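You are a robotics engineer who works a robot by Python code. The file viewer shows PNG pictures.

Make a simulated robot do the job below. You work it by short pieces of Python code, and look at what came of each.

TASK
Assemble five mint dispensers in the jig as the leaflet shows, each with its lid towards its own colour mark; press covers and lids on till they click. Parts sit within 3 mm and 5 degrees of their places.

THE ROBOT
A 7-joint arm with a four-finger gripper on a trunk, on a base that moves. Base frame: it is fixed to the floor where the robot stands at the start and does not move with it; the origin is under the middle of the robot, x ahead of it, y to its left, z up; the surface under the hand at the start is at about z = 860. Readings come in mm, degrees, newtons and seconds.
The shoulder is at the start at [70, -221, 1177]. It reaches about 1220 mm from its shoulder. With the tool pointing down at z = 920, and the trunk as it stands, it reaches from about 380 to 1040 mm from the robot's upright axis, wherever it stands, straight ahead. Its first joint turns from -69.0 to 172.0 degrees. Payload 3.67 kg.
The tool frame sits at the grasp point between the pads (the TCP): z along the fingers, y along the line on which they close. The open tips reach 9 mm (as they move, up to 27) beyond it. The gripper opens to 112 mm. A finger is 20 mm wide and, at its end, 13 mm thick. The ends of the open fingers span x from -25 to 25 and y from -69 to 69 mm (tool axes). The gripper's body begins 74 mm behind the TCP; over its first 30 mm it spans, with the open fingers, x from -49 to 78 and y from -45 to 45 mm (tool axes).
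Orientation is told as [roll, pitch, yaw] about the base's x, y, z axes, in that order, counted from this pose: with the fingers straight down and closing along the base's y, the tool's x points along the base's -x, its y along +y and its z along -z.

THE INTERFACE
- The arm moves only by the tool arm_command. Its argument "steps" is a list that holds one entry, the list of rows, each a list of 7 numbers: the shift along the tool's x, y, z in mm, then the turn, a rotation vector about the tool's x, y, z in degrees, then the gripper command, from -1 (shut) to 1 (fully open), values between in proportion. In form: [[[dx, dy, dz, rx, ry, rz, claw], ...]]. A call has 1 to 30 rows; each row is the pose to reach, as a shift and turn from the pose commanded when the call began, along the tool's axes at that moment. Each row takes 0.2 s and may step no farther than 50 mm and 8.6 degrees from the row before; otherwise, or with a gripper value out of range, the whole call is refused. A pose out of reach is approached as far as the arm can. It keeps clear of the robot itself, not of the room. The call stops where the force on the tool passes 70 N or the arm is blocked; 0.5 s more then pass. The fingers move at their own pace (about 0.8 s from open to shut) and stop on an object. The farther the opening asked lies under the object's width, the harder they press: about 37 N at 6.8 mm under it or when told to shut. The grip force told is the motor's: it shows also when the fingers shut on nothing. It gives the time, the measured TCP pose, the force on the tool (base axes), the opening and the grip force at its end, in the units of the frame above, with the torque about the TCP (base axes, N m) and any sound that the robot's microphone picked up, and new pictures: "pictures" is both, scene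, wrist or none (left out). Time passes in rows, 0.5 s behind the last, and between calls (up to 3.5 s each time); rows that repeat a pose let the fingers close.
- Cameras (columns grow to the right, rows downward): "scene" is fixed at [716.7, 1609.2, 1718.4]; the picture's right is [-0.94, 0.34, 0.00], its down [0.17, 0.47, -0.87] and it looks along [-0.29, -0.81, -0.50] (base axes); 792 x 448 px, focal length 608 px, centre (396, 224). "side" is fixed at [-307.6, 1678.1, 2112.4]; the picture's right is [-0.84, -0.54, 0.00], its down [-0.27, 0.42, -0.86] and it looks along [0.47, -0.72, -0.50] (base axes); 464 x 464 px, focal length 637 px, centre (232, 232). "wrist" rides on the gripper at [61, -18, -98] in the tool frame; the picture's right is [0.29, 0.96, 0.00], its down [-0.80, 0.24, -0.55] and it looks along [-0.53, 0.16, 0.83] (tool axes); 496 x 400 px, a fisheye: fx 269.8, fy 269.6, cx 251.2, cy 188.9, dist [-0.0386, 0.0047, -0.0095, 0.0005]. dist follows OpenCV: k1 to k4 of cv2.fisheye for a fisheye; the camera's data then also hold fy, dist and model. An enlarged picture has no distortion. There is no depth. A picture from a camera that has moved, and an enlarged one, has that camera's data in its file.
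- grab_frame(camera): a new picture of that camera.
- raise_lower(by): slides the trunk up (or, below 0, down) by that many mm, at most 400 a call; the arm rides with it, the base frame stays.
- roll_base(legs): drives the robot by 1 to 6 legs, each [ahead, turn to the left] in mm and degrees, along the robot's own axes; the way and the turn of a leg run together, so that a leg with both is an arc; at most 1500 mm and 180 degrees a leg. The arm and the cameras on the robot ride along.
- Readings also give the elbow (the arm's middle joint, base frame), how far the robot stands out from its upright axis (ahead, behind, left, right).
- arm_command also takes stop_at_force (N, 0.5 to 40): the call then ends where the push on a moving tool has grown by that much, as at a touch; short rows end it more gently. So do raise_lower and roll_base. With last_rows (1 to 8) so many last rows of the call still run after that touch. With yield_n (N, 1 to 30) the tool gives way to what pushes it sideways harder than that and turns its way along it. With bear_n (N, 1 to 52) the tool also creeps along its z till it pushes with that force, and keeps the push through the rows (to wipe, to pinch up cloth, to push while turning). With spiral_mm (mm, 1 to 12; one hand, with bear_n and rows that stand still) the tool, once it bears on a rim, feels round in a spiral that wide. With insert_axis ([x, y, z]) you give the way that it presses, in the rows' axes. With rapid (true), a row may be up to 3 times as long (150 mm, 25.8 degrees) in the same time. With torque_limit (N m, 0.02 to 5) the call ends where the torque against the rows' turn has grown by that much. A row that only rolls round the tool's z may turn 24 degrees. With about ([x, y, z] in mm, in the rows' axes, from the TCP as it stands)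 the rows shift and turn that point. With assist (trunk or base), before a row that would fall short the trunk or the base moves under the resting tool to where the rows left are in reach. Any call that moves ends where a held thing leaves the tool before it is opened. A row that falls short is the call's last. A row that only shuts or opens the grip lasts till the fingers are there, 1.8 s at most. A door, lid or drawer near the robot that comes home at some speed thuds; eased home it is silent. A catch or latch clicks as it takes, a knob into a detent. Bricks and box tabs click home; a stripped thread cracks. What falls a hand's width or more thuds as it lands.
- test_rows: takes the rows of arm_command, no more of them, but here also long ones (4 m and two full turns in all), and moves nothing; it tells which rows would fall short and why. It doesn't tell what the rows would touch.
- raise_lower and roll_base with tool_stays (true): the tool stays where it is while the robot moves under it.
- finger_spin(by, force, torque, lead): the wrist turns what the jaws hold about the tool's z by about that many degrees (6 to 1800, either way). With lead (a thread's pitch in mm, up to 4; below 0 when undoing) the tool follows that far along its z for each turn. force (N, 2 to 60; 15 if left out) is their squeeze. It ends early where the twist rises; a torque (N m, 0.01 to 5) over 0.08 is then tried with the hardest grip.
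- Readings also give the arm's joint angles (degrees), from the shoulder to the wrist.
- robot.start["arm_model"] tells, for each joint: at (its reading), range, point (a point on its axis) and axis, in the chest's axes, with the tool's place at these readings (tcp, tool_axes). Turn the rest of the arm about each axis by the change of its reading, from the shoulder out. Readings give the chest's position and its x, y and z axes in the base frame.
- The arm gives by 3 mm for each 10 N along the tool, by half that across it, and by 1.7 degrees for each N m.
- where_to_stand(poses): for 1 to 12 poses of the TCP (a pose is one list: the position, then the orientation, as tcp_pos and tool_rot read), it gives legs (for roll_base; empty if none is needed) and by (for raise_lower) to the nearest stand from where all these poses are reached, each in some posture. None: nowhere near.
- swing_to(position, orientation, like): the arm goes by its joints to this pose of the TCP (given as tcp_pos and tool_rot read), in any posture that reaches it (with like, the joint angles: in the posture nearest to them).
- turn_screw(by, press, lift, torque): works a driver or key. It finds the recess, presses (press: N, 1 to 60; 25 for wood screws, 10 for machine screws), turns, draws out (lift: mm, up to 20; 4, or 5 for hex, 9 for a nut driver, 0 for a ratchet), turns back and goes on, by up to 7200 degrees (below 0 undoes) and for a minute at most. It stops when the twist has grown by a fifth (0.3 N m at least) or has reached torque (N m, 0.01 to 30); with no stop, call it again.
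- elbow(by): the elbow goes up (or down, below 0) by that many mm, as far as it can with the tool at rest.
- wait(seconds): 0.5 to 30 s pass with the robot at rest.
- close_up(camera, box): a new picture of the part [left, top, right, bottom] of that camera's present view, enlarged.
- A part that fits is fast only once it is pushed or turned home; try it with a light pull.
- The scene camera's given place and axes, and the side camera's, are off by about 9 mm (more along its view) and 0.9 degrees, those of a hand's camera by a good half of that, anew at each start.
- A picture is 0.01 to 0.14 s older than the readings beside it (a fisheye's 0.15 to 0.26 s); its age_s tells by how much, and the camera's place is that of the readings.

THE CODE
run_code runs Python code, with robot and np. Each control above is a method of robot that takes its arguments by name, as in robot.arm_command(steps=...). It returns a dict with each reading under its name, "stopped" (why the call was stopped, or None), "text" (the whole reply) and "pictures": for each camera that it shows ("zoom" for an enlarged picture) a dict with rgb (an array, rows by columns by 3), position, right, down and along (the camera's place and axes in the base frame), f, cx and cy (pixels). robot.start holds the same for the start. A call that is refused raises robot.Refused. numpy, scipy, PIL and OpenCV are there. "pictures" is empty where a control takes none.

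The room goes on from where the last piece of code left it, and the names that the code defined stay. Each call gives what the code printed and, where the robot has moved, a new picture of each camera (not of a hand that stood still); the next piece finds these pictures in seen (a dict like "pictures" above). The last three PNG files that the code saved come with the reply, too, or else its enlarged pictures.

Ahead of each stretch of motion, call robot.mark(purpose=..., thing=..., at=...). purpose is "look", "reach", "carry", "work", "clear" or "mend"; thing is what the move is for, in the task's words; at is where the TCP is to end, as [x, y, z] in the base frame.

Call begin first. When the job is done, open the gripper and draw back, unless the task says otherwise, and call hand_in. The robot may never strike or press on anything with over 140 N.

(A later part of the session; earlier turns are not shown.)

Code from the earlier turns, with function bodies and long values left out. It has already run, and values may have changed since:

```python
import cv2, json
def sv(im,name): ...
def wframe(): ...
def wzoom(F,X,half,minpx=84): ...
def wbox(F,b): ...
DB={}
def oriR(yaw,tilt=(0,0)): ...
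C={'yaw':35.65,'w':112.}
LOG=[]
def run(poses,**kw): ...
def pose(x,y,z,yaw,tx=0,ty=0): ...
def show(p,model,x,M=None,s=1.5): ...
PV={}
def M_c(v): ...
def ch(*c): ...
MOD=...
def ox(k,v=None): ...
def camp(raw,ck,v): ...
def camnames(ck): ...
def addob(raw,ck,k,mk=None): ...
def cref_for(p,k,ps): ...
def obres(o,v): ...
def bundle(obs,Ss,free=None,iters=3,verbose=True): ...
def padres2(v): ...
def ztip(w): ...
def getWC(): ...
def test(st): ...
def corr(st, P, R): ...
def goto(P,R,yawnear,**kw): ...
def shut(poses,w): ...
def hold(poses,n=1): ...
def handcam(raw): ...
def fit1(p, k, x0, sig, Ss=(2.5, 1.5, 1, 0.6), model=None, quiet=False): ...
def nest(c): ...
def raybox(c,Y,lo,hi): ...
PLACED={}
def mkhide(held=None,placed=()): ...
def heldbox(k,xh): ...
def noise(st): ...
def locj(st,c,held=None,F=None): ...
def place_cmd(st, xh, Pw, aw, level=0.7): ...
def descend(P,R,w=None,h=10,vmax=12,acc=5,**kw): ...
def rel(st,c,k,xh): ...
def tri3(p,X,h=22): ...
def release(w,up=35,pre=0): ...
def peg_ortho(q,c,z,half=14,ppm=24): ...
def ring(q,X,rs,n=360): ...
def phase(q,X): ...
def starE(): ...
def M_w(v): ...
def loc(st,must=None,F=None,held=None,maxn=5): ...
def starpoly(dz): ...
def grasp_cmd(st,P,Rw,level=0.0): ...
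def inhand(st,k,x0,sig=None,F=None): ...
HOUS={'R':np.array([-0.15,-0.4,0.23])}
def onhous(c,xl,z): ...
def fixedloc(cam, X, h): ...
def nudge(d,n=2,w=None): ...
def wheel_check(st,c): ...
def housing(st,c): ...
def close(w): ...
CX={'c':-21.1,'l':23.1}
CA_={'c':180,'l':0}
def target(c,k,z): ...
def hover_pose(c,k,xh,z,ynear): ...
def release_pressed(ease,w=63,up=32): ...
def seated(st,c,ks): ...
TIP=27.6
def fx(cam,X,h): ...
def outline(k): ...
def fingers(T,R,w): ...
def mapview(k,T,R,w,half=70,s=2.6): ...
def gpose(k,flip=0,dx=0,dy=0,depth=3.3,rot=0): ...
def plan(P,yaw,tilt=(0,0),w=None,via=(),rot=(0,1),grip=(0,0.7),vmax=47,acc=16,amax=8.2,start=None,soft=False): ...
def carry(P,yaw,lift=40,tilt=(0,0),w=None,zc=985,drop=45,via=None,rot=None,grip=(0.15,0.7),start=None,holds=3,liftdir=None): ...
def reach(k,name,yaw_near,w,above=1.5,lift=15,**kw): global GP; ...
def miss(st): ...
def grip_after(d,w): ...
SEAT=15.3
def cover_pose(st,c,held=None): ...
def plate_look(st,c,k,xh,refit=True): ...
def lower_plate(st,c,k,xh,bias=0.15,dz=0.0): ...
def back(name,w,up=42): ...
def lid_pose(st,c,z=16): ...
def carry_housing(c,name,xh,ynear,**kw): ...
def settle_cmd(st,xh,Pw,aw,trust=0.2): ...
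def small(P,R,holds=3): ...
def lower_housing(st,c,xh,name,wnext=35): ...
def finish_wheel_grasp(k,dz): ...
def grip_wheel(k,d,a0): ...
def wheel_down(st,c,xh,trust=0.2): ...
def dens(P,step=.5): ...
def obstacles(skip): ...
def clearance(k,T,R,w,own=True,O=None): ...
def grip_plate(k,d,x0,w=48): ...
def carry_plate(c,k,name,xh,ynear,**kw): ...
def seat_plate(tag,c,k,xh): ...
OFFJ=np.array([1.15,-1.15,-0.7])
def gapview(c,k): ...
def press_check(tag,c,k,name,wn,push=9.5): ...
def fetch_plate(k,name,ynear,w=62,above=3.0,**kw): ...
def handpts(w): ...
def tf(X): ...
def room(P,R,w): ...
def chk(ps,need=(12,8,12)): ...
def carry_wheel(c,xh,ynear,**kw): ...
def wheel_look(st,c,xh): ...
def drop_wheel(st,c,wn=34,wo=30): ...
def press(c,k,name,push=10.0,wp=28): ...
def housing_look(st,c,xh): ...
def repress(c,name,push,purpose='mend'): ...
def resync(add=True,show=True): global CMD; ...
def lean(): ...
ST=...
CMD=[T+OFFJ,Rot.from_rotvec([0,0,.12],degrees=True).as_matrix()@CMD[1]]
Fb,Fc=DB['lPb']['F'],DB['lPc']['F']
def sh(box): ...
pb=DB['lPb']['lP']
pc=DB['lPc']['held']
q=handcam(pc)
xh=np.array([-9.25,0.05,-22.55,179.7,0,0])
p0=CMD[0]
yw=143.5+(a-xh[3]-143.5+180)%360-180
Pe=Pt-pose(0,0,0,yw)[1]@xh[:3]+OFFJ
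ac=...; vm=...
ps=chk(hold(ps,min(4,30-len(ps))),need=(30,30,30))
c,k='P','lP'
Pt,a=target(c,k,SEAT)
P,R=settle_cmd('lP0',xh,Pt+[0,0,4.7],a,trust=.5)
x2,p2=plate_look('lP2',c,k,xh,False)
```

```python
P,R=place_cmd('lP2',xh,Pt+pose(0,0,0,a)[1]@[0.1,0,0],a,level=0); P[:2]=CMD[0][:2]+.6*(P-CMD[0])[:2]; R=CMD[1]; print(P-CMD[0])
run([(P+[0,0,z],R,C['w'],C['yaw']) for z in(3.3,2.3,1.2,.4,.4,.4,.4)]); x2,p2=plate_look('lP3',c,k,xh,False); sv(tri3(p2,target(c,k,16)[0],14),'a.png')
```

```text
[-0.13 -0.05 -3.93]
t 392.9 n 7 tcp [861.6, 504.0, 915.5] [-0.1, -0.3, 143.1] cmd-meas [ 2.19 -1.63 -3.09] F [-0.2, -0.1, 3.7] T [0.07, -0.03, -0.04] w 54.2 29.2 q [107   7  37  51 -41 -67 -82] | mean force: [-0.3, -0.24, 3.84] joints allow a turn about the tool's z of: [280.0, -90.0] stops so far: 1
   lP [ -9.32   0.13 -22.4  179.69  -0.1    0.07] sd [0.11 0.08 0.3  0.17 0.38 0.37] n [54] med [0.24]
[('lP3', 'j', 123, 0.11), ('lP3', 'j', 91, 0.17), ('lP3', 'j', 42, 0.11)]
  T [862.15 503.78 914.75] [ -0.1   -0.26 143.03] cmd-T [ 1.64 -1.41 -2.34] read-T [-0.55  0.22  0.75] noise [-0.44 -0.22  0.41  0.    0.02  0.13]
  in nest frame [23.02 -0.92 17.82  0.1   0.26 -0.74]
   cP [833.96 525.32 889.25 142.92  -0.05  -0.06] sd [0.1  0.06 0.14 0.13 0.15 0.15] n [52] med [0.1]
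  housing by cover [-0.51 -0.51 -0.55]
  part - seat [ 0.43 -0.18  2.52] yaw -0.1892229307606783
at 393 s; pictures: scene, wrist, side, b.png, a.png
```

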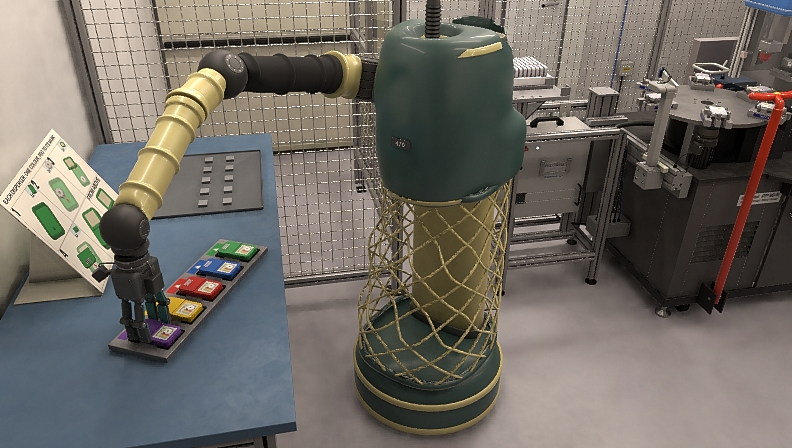

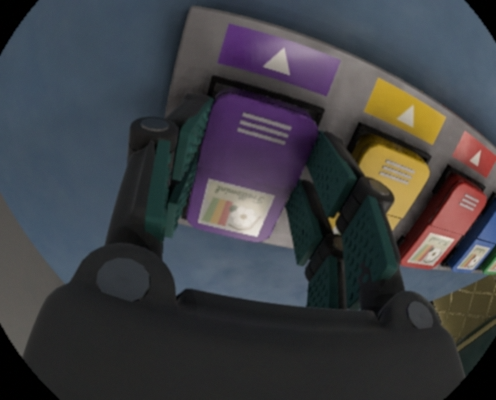

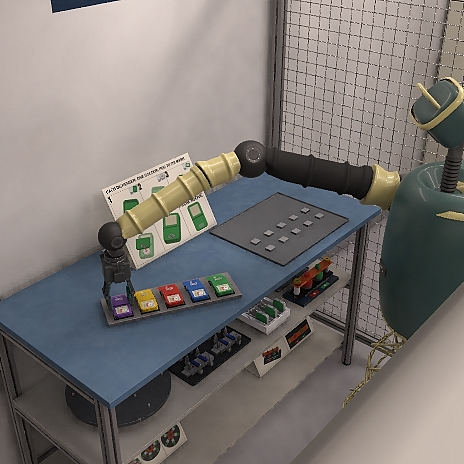

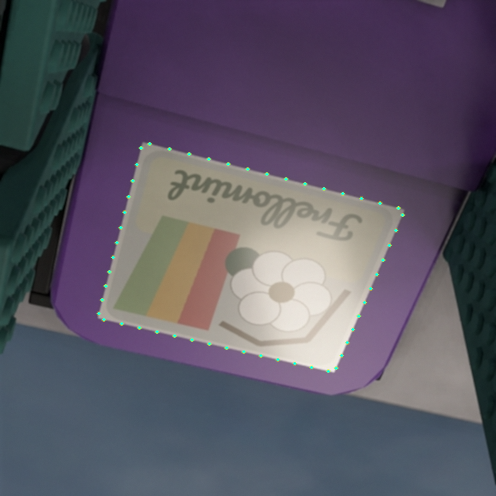

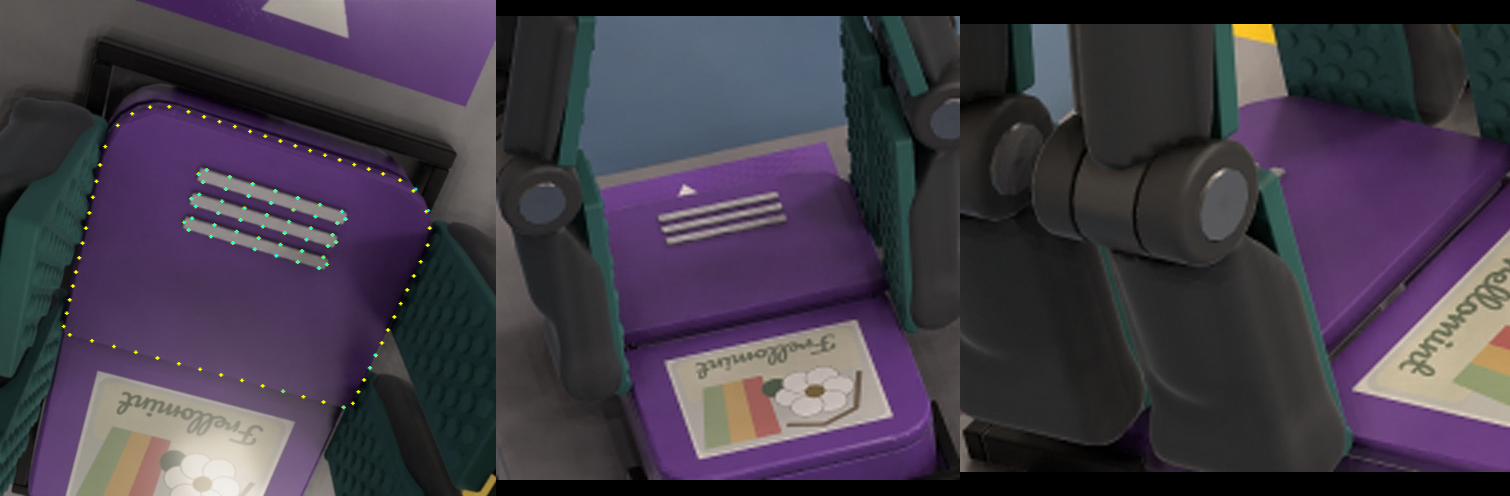

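```python
Pt,a=target(c,k,15.15); Pt=Pt+pose(0,0,0,a)[1]@[4.4,0,0]; Ppress=Pt+[0,0,TIP]+OFFJ
P0_,R1,yw=CMD[0].copy(),CMD[1],C['yaw']; up=Ppress+[0,0,7.5]; R=oriR(yw,(0,0))
robot.mark(purpose='work',thing='purple lid',at=list(map(float,Pt+[0,0,TIP])))
run([(P0_+[0,0,1.2],R1,61,yw),(P0_+[0,0,2.2],R1,61,yw),(P0_+(up-P0_)*[.3,.3,.75],R1,61,yw),(P0_+(up-P0_)*[.8,.8,1],R,61,yw),(up,R,61,yw),(up,R,61,yw)])
locj('lP4',c); HOUS[c],im=cover_pose('lP4',c); Pl,al=target(c,k,SEAT+1); pz=wzoom(DB['lP4']['F'],Pl,36); q=camp(pz,'lP4',PV)
x_,M=fit1(q,'lP',[*Pl,al,0,0],[1,1,1,1,2,2]); print('lid - seat',pose(0,0,0,al)[1].T@(x_[:3]-target(c,k,SEAT)[0]),x_[3]-al,x_[4:])
sv(np.hstack([show(q,MOD['l'][0](PV),x_,M,1),tri3(pz,Pl,14)[:,496:]]),'a.png')
```

```text
t 394.3 n 6 tcp [872.5, 493.6, 925.9] [-0.2, -0.3, 143.0] cmd-meas [ 1.38  1.26 -2.01] F [0.7, -0.4, -0.1] T [0.0, -0.05, 0.03] w 61.1 0.0 q [108   8  37  51 -41 -67 -84] | joints allow a turn about the tool's z of: [280.0, -90.0] stops so far: 1
[('lP4', 'j', 142, 0.15), ('lP4', 'j', 106, 0.2), ('lP4', 'j', 39, 0.05)]
  T [870.85 497.04 925.35] [ -0.09  -0.34 143.06] cmd-T [ 3.03 -2.18 -1.45] read-T [ 1.65 -3.44  0.55] noise [-2.61  1.9  -0.39  0.11  0.03  0.06]
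   cP [834.43 525.68 889.47 142.78   0.    -0.02] sd [0.1  0.06 0.15 0.13 0.15 0.14] n [52] med [0.04]
  housing by cover [-0.35  0.01 -0.68]
   lP [870.36 498.89 891.59 -37.08  -0.14  -0.83] sd [0.09 0.06 0.2  0.17 0.66 0.55] n [77] med [0.29]
lid - seat [0.62 0.39 1.95] 0.1427635677291832 [-0.14 -0.83]
at 394 s; pictures: scene, wrist, side, a.png
```

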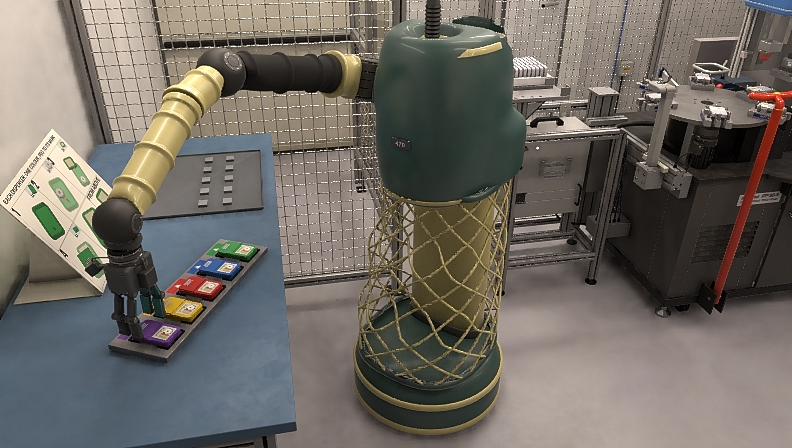

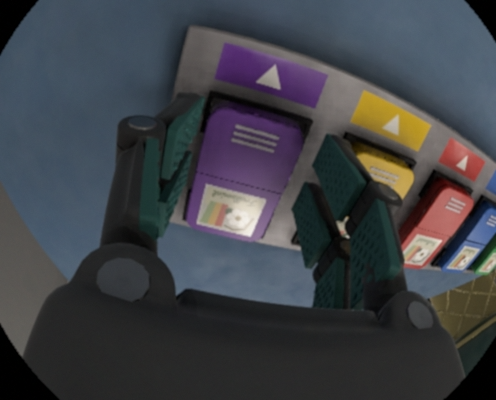

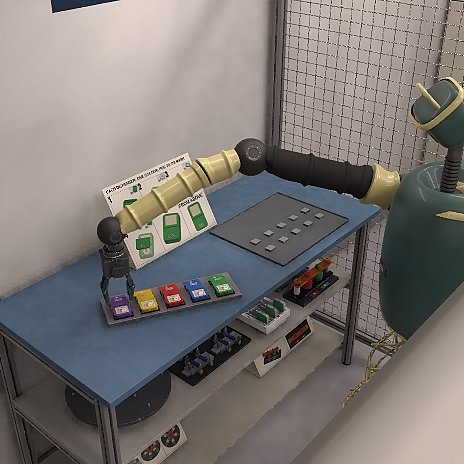

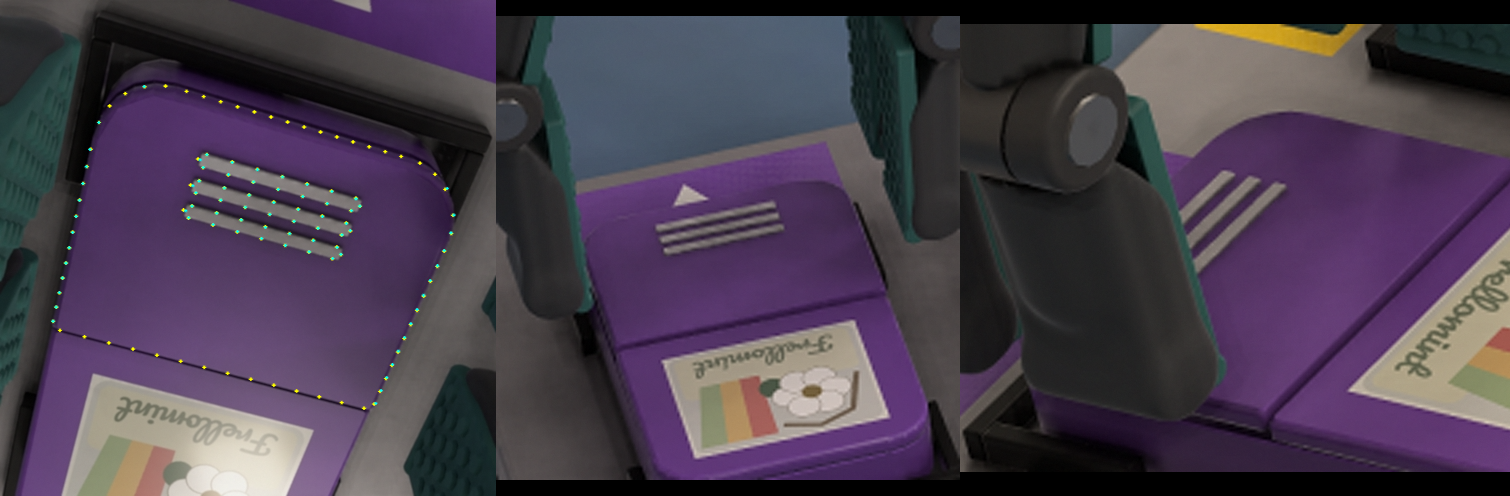

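```python
P=Ppress; ps=[(CMD[0].copy(),R,28,yw)]+[(P+[0,0,z],R,28,yw) for z in(4.5,1.5,-1.5,-4.5,-7.5,-10,-11.5,-11.5,-11.5)]
run(ps); heard='snap' in ST['text']; locj('lP5',c); print('  tcp above jig',test('lP5')[0][2]-nest(c)[0][2],heard)
sv(gapview('P','lP'),'a.png')
```

```text
t 396.7 n 10 tcp [872.6, 496.9, 918.1] [-0.3, -0.3, 142.9] cmd-meas [  1.28  -2.04 -13.21] F [-1.1, -0.2, 19.4] T [-0.08, 0.09, 0.01] w 28.4 0.0 q [107   8  37  50 -40 -67 -84] | mean force: [-0.91, -0.13, 19.44] joints allow a turn about the tool's z of: [280.0, -90.0] heard: snap stops so far: 1
[('lP5', 'j', 132, 0.17), ('lP5', 'j', 97, 0.18), ('lP5', 'j', 36, 0.1)]
  T [872.54 495.74 917.01] [ -0.24  -0.33 143.  ] cmd-T [  1.35  -0.87 -12.12] read-T [0.06 1.16 1.09] noise [ 0.98  0.14 -0.56  0.   -0.03  0.07]
  tcp above jig 42.671391123064836 True
at 397 s; pictures: scene, wrist, side, a.png
```

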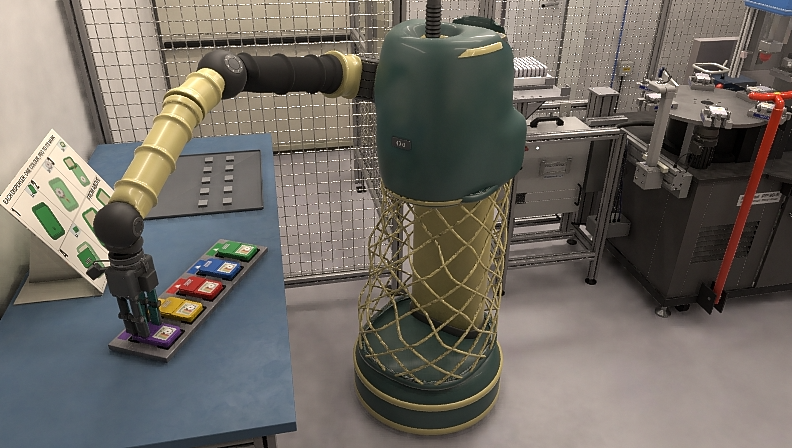

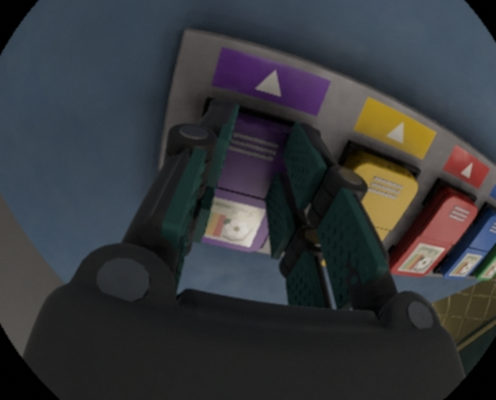

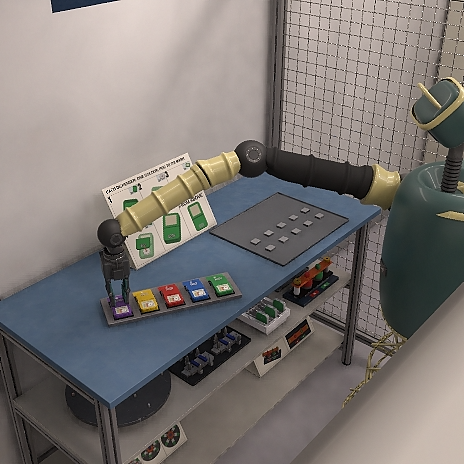

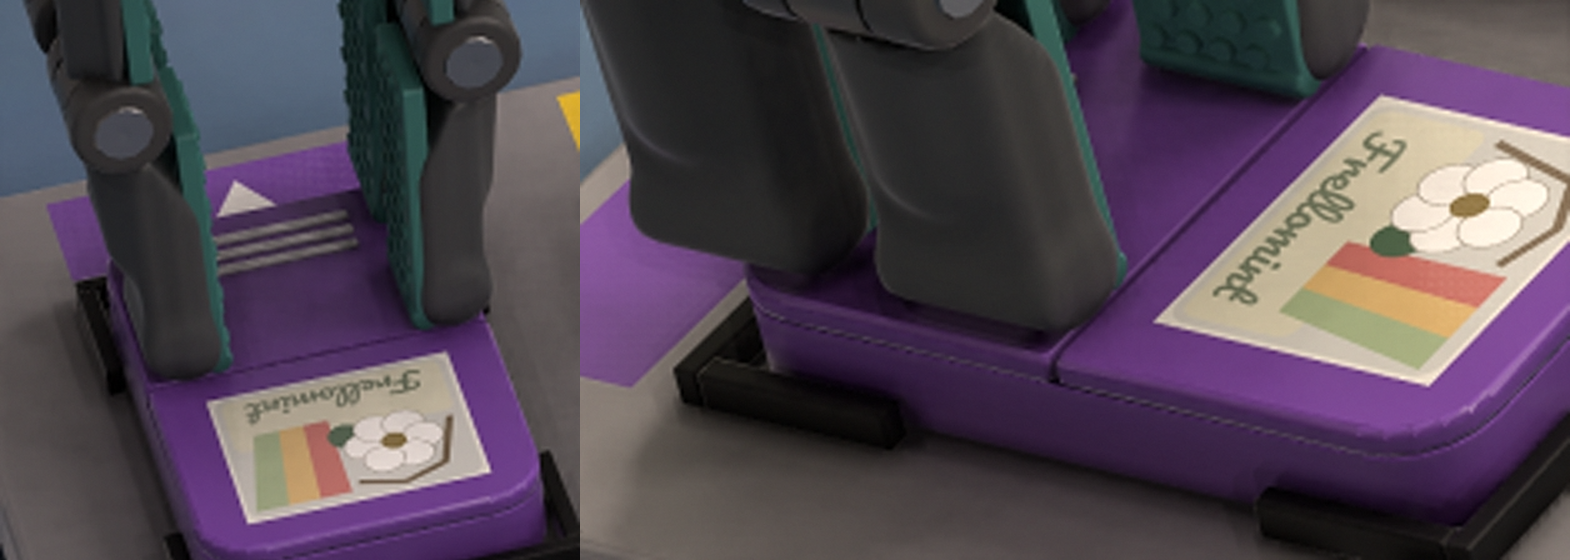

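```python
PLACED['P']=17
back('purple lid',61,up=36); locj('lP6','P'); HOUS['P'],im=cover_pose('lP6','P'); HOUS['Y'],im=cover_pose('lP6','Y'); sv(gapview('P','lP'),'b.png')
Pt,a=target('Y','l',16.2); Tg=Pt+pose(0,0,0,a)[1]@[6,0,25.7-2.8]; yw=143.5+(a-143.5+90)%180-90; Pe=Tg+OFFJ+[0,0,4]
ps=chk(hold(plan(Pe,yw,(0,0),62,via=[Pe+[0,0,26],Pe+[0,0,13]],vmax=26,acc=9,soft=True),3))
robot.mark(purpose='reach',thing='yellow lid',at=list(map(float,Tg))); run(ps)
locj('lY6','Y'); HOUS['Y'],im=cover_pose('lY6','Y'); Pt,a=target('Y','l',16.2); Tg=Pt+pose(0,0,0,a)[1]@[6,0,25.7-2.8]; d=Tg-test('lY6')[0]; print(d); sv(gapview('Y','lY'),'a.png')
```

```text
t 398.4 n 6 tcp [872.5, 495.7, 943.5] [-0.1, -0.3, 142.9] cmd-meas [ 1.38 -0.84 -2.61] F [0.0, 0.2, -0.5] T [-0.01, 0.02, -0.02] w 61.2 0.0 q [109   8  37  51 -40 -68 -84] | joints allow a turn about the tool's z of: [280.0, -90.0] stops so far: 1
[('lP6', 'j', 161, 0.13), ('lP6', 'j', 120, 0.2), ('lP6', 'j', 41, 0.11)]
  T [872.04 496.08 942.02] [  0.04  -0.36 142.95] cmd-T [ 1.84 -1.22 -1.12] read-T [ 0.46 -0.38  1.48] noise [-0.59 -0.83 -0.48  0.02 -0.02  0.13]
   cP [834.91 525.9  889.32 143.07   0.01  -0.06] sd [0.1  0.06 0.16 0.13 0.15 0.15] n [52] med [0.06]
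  housing by cover [-0.09  0.57 -0.4 ]
   cY [784.73 458.16 889.64 142.68   0.     0.  ] sd [1.5  1.5  0.25 1.5  0.2  0.2 ] n [0] med []
  housing by cover [-0.09  0.16 -0.78]
  room: leaflet, wall, fence [ 154.46  255.17 1082.08] rows 11
t 400.6 n 11 tcp [823.9, 426.8, 916.9] [0.1, -0.2, 142.5] cmd-meas [ 1.9  -0.22 -0.16] F [0.3, 0.3, 0.3] T [0.03, 0.01, 0.0] w 61.2 0.0 q [116  14  33  72 -43 -58 -76] | mean force: [-0.14, -0.1, -0.33] joints allow a turn about the tool's z of: [290.0, -100.0] stops so far: 1
[('lY6', 'j', 174, 0.19), ('lY6', 'j', 120, 0.13), ('lY6', 'j', 42, 0.09)]
  T [824.07 427.09 916.42] [  0.18  -0.06 142.45] cmd-T [ 1.73 -0.51  0.32] read-T [-0.17 -0.29  0.48] noise [-1.32 -1.44  0.3   0.01  0.01  0.06]
   cY [784.76 458.36 889.22 142.65  -0.03  -0.12] sd [0.11 0.07 0.14 0.13 0.14 0.14] n [52] med [0.11]
  housing by cover [-0.17  0.33 -0.81]
[ 0.6   0.82 -2.98]
at 401 s; pictures: scene, wrist, side, b.png, a.png
```

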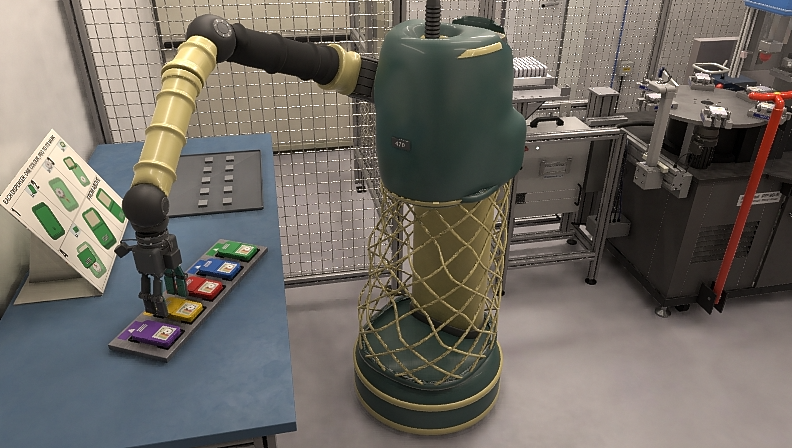

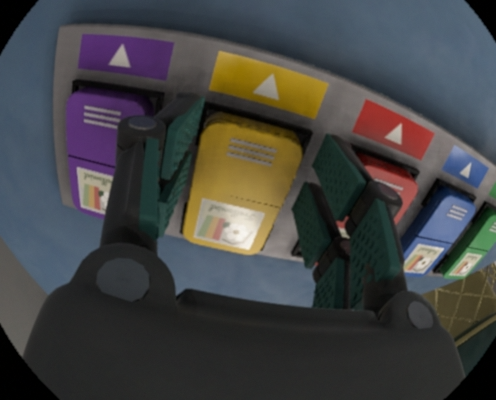

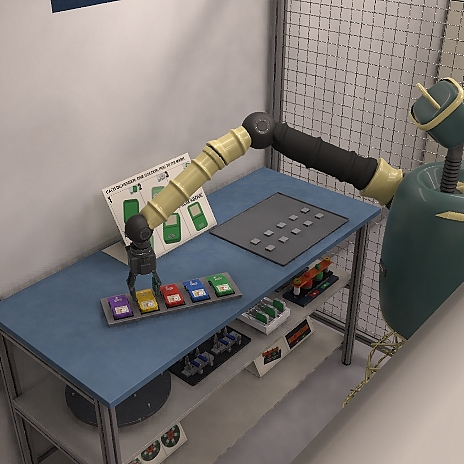

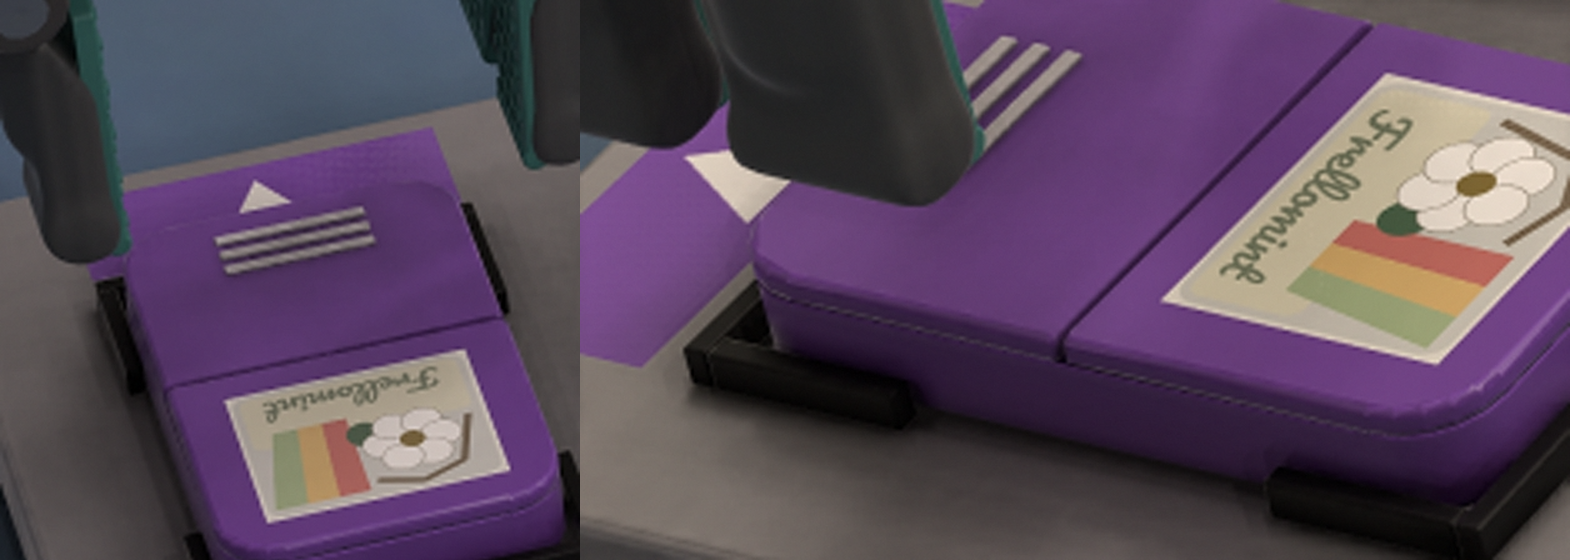

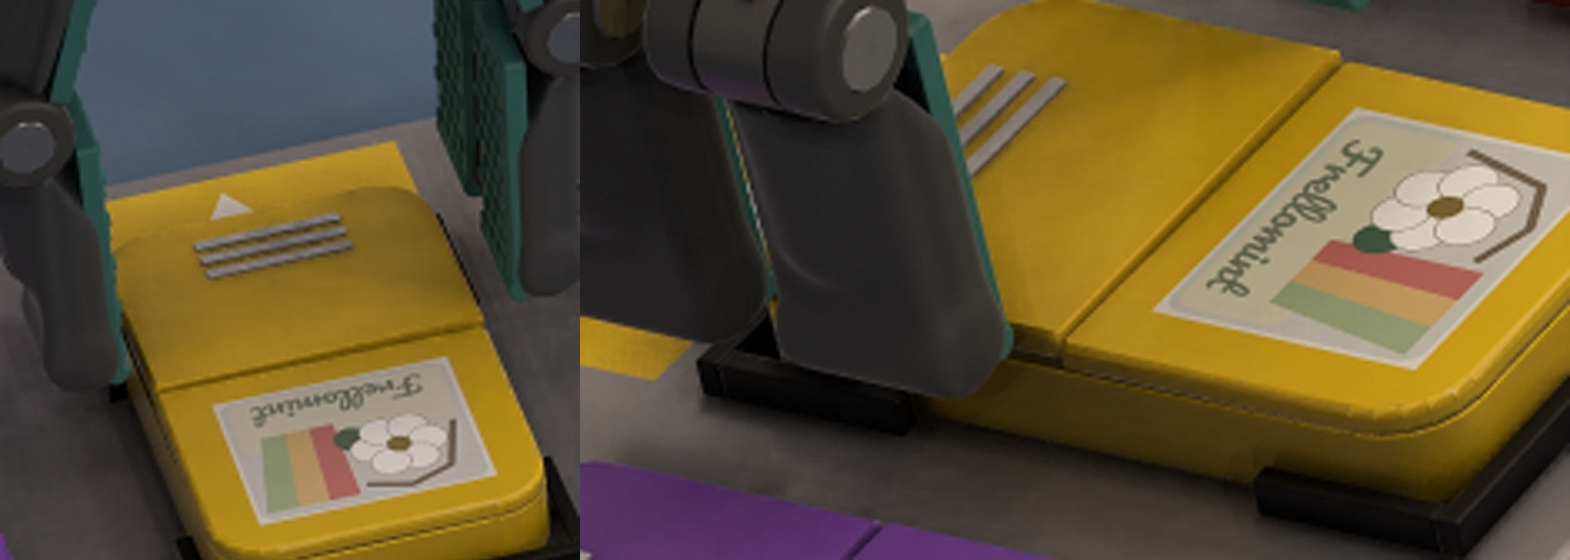

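```python
P=CMD[0]+d*[.7,.7,1]+[0,0,-0.3]; R=CMD[1]; yw=C['yaw']; P0_=CMD[0].copy()
robot.mark(purpose='work',thing='yellow lid',at=list(map(float,Tg+[0,0,2.5])))
run([((P0_+P)/2,R,61,yw),(P,R,61,yw),(P,R,61,yw),(P,R,61,yw),(P,R,49.5,yw),(P+[0,0,1.2],R,49.5,yw)]+[(P+[0,0,2.6],R,49.5,yw)]*4)
locj('lY7','Y'); print('tcp above jig',test('lY7')[0][2]-nest('Y')[0][2])
Pt,a=target('Y','c',SEAT+2); pz=wzoom(DB['lY7']['F'],Pt,36); q=camp(pz,'lY7',PV); x_,M=fit1(q,'cY',[*Pt,a,0,0],[.7,.7,2,1.5,1,1],model=M_c(PV)[1:]); print('cover top',x_[2]-nest('Y')[0][2])
sv(gapview('Y','lY'),'a.png')
```

```text
t 402.9 n 10 tcp [825.9, 427.9, 917.0] [0.1, -0.2, 142.6] cmd-meas [ 0.32 -0.75 -0.93] F [0.2, -0.6, -0.3] T [-0.02, 0.03, 0.0] w 54.4 21.5 q [115  14  33  71 -43 -58 -77] | mean force: [-0.31, -0.08, 0.2] joints allow a turn about the tool's z of: [290.0, -100.0] stops so far: 1
[('lY7', 'j', 175, 0.19), ('lY7', 'j', 123, 0.15), ('lY7', 'j', 40, 0.07)]
  T [825.16 428.02 915.83] [  0.17  -0.19 142.54] cmd-T [ 1.07 -0.87  0.23] read-T [ 0.74 -0.12  1.17] noise [-1.14  0.24 -0.32  0.02  0.02  0.03]
tcp above jig 41.490476223224505
   cY [785.02 458.16 891.16 142.78   0.05   0.01] sd [0.14 0.08 0.18 0.15 0.2  0.21] n [52] med [0.02]
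cover top 16.81760945148585
at 403 s; pictures: scene, wrist, side, a.png
```

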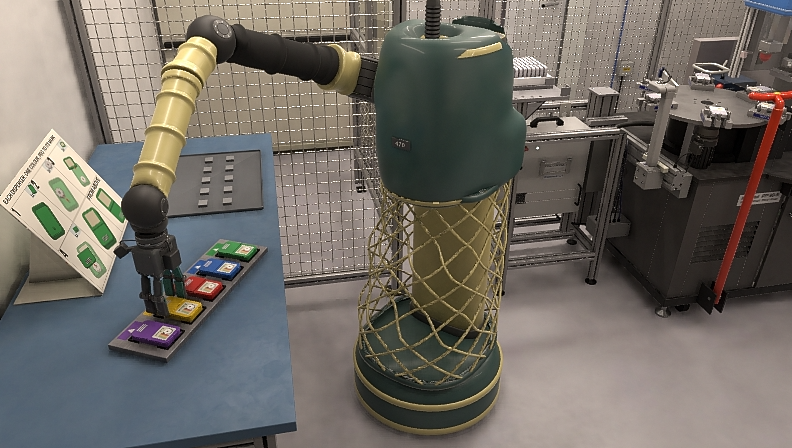

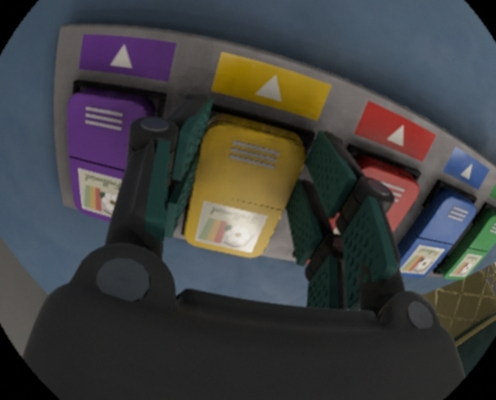

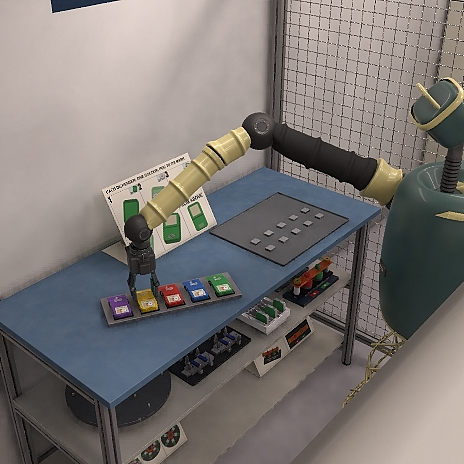

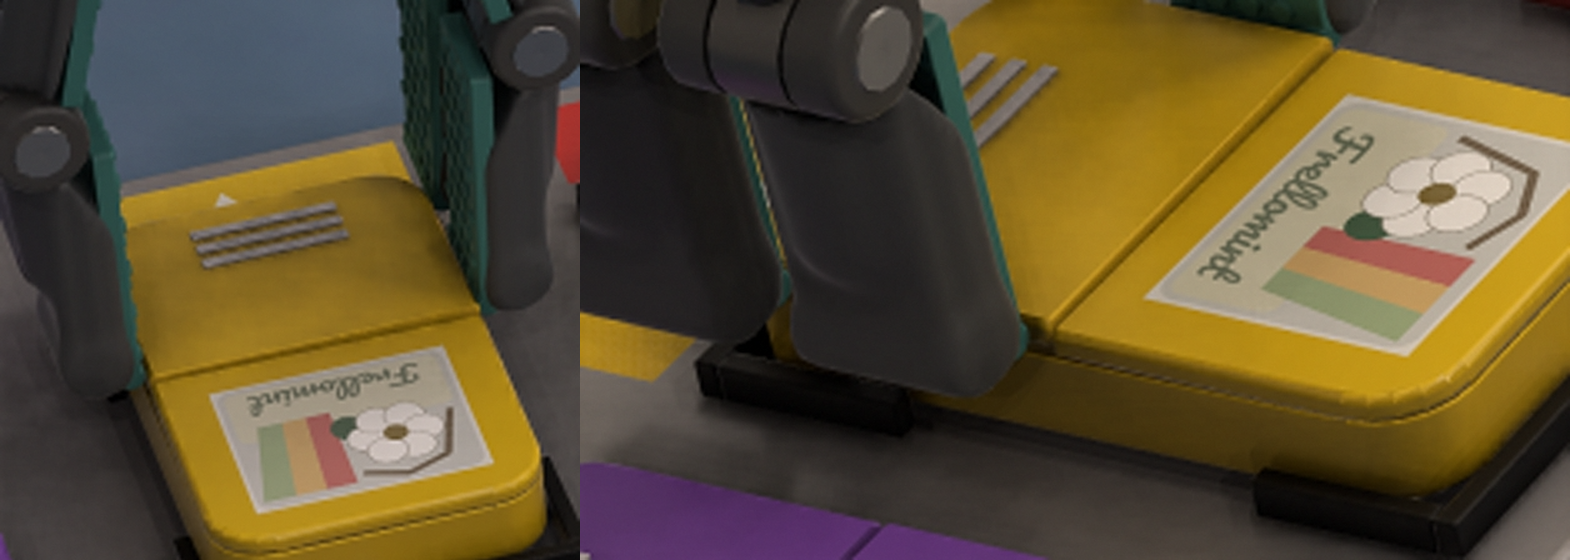

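```python
P1=CMD[0].copy(); R=CMD[1]; yw=C['yaw']; Pd=P1-[0,0,2.5]; Pe=np.array([770,395,1030.])
robot.mark(purpose='clear',thing='yellow lid',at=list(map(float,Pe)))
ps=[(P1-[0,0,1.4],R,49.5,yw),(Pd,R,49.5,yw),(Pd,R,49.5,yw),(Pd,R,62,yw)]
ps+=hold(plan(Pe,yw,(0,0),112,via=[Pd+[0,0,30],Pd+[0,0,65]],start=ps[-1],grip=(.25,.95),vmax=32,acc=9),3)
run(chk(ps))
ims=[gapview(c,'l'+c) for c in 'PYRBG']
sv(np.vstack([cv2.resize(i,None,fx=.62,fy=.62,interpolation=cv2.INTER_AREA) for i in ims]),'a.png')
F=wframe(); sv(wbox(F,[60,0,470,260])['rgb'],'b.png')
```

```text
room: leaflet, wall, fence [ 153.04  290.08 1021.38] rows 15
t 406.2 n 15 tcp [768.1, 394.8, 1030.9] [0.1, -0.1, 142.6] cmd-meas [ 1.9  0.2 -0.9] F [0.8, -0.5, 0.6] T [0.02, 0.01, 0.02] w 112.2 0.0 q [128  17  34  84 -42 -61 -72] | mean force: [0.08, -0.17, -0.22] joints allow a turn about the tool's z of: [220.0, -110.0] stops so far: 1
at 406 s; pictures: scene, wrist, side, a.png, b.png
```

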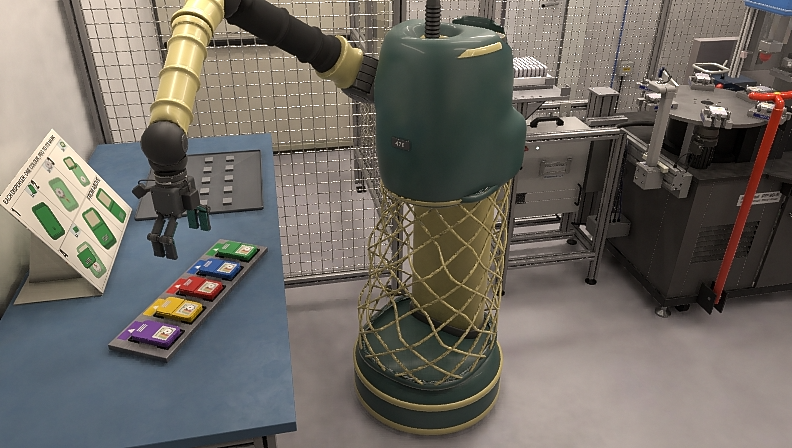

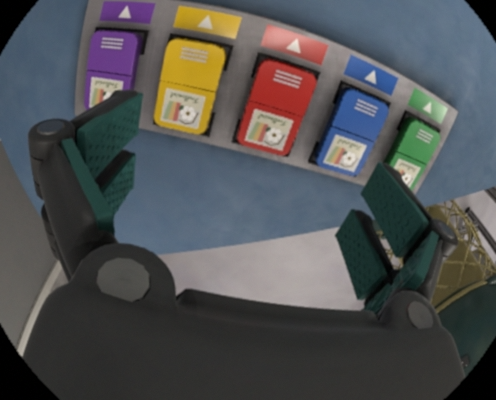

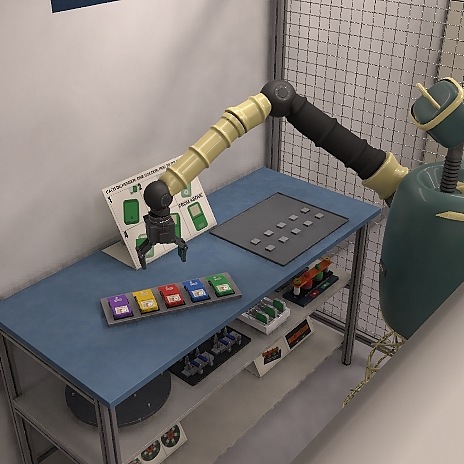

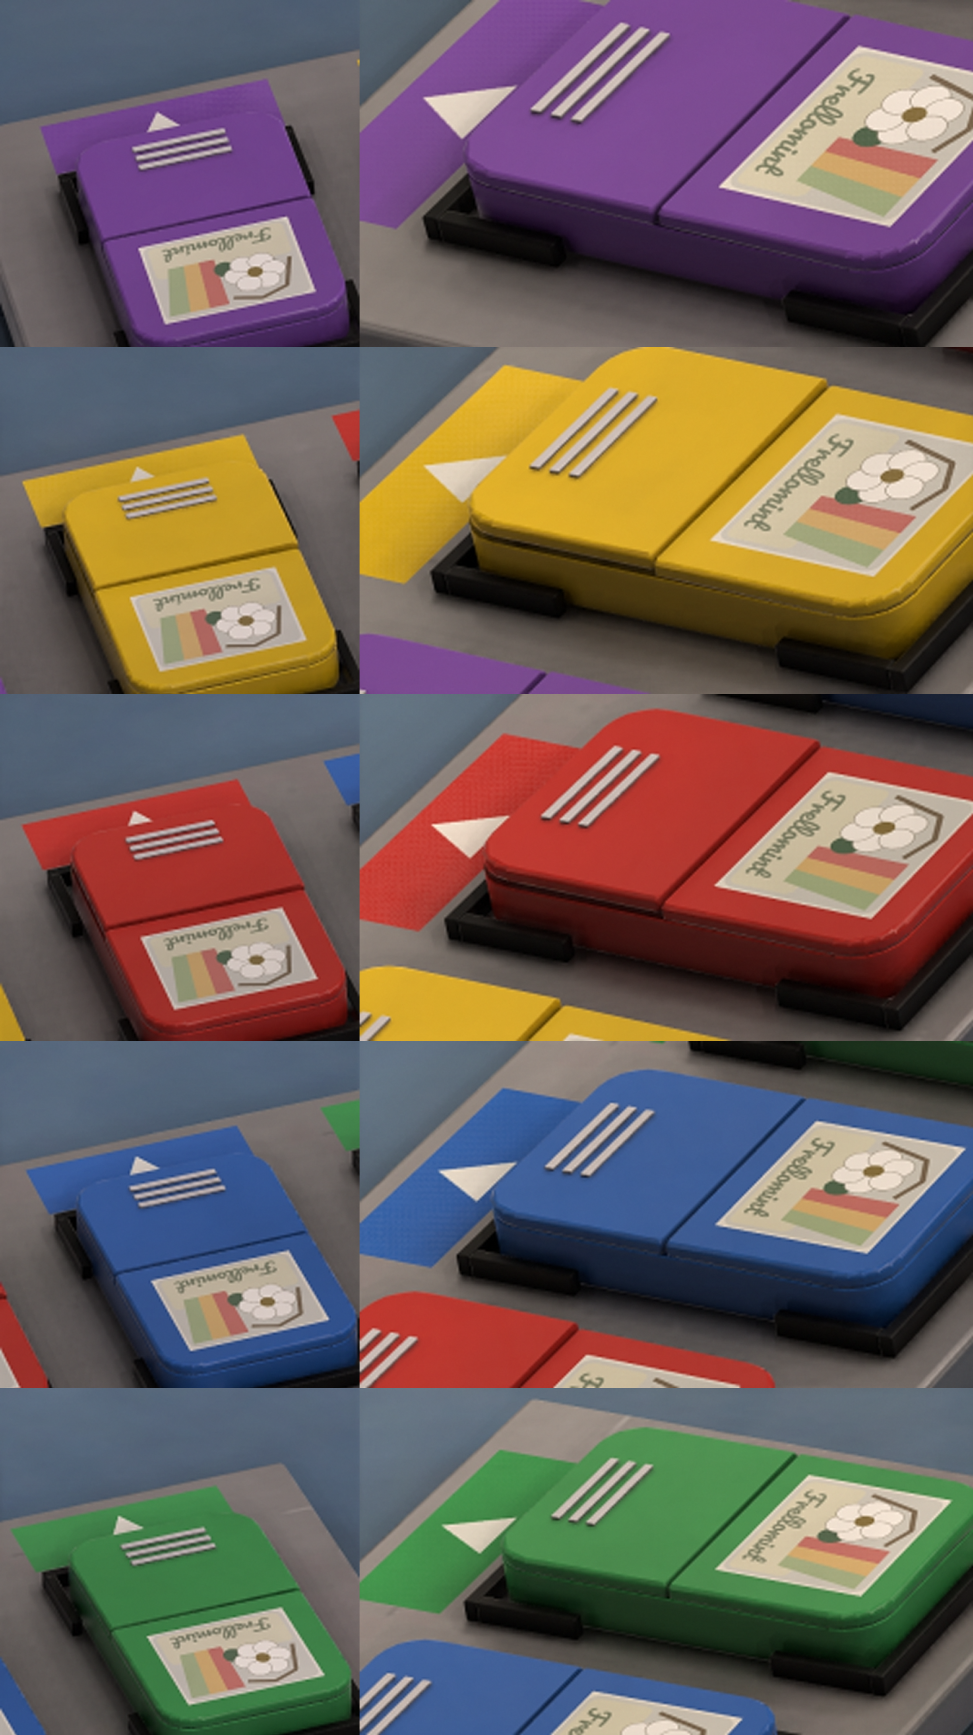

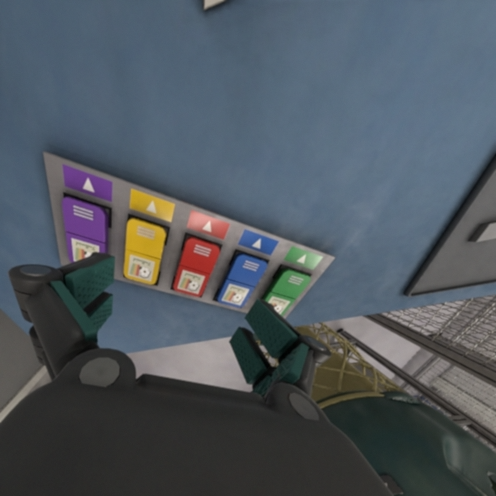

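```python
locj('fin','R')
for c in 'PYRBG':
    Pn,an=nest(c); Rj=pose(0,0,0,an)[1]; out=[]
    for k,z0 in(('c',SEAT),('l',SEAT+.4)):
        Pt=Pn+Rj@[CX[k],0,z0]; a=an+CA_[k]
        pz=wzoom(DB['fin']['F'],Pt,38); q=camp(pz,'fin',PV)
        import io,contextlib
        with contextlib.redirect_stdout(io.StringIO()) as f_:
            x_,M=fit1(q,k+c,[*Pt,a,0,0],[1.5,1.5,1.0,2,1,1],model=MOD[k][0](PV)[1:])
        out.append((k,(Rj.T@(x_[:3]-Pn)-[CX[k],0,SEAT]).round(1),round((x_[3]-a+180)%360-180,1),f_.getvalue().split(' n ')[-1].strip()))
    print(c,out)
print([ (i,[l for l in t.split('\n') if l.startswith('heard')][0]) for i,t in enumerate(LOG) if 'heard' in t])
z=robot.close_up(camera='scene',box=[0,120,280,375])['pictures']['zoom']['rgb']; sv(cv2.resize(z,None,fx=1.8,fy=1.8,interpolation=cv2.INTER_CUBIC),'a.png')
```

```text
[('fin', 'j', 209, 0.15), ('fin', 'j', 206, 0.16), ('fin', 'j', 50, 0.24)]
  T [ 767.33  395.1  1030.44] [  0.13   0.03 142.54] cmd-T [ 2.67 -0.1  -0.44] read-T [ 0.77 -0.3   0.46] noise [-1.4  -0.3   0.02 -0.01  0.07  0.05]
P [('c', array([0.2, 0.4, 0. ]), np.float64(-0.3), '[25] med [0.02]'), ('l', array([0.4, 0.2, 0.1]), np.float64(-0.2), '[48] med [0.17]')]
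Y [('c', array([ 0.5,  0.7, -0.5]), np.float64(-0.7), '[52] med [0.03]'), ('l', array([0.4, 0.4, 0.6]), np.float64(0.3), '[48] med [0.06]')]
R [('c', array([ 0.4,  0. , -0.4]), np.float64(-0.6), '[52] med [0.02]'), ('l', array([ 0.2, -0.6,  0.3]), np.float64(-0.6), '[48] med [0.13]')]
B [('c', array([ 0. ,  0.5, -0.4]), np.float64(0.2), '[52] med [0.02]'), ('l', array([ 0.3,  0.7, -0.3]), np.float64(-0.2), '[48] med [0.22]')]
G [('c', array([-0.3,  0.1, -0. ]), np.float64(-0.3), '[26] med [0.01]'), ('l', array([-0.1, -0.1, -0.2]), np.float64(0.0), '[48] med [0.48]')]
[(18, 'heard: snap'), (19, 'heard: pop'), (20, 'heard: snap'), (26, 'heard: snap'), (50, 'heard: snap'), (57, 'heard: snap'), (77, 'heard: snap'), (85, 'heard: snap'), (105, 'heard: snap'), (113, 'heard: snap'), (141, 'heard: snap'), (151, 'heard: snap')]
at 406 s; pictures: a.png
```

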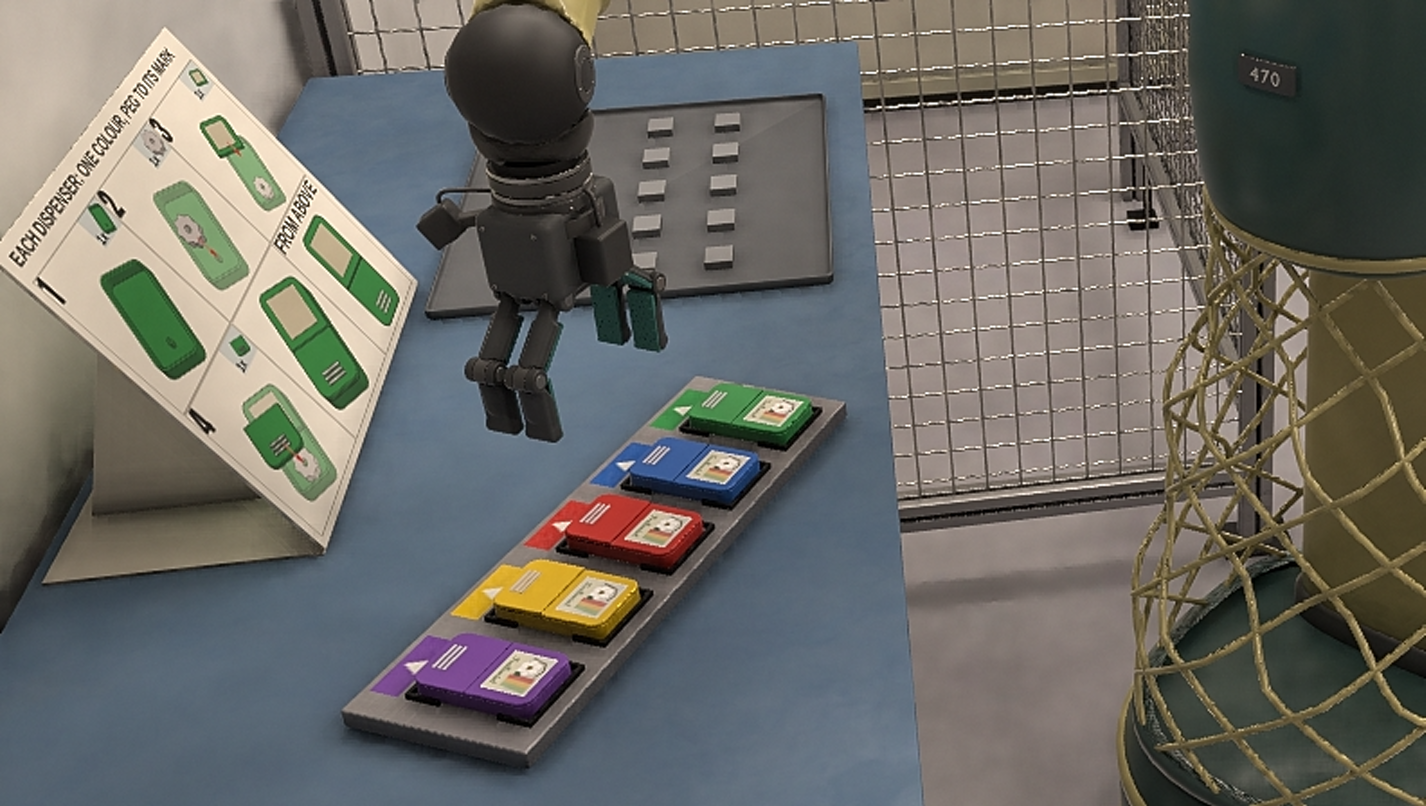

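Request:
hand_in()

```text
Handed in.
```

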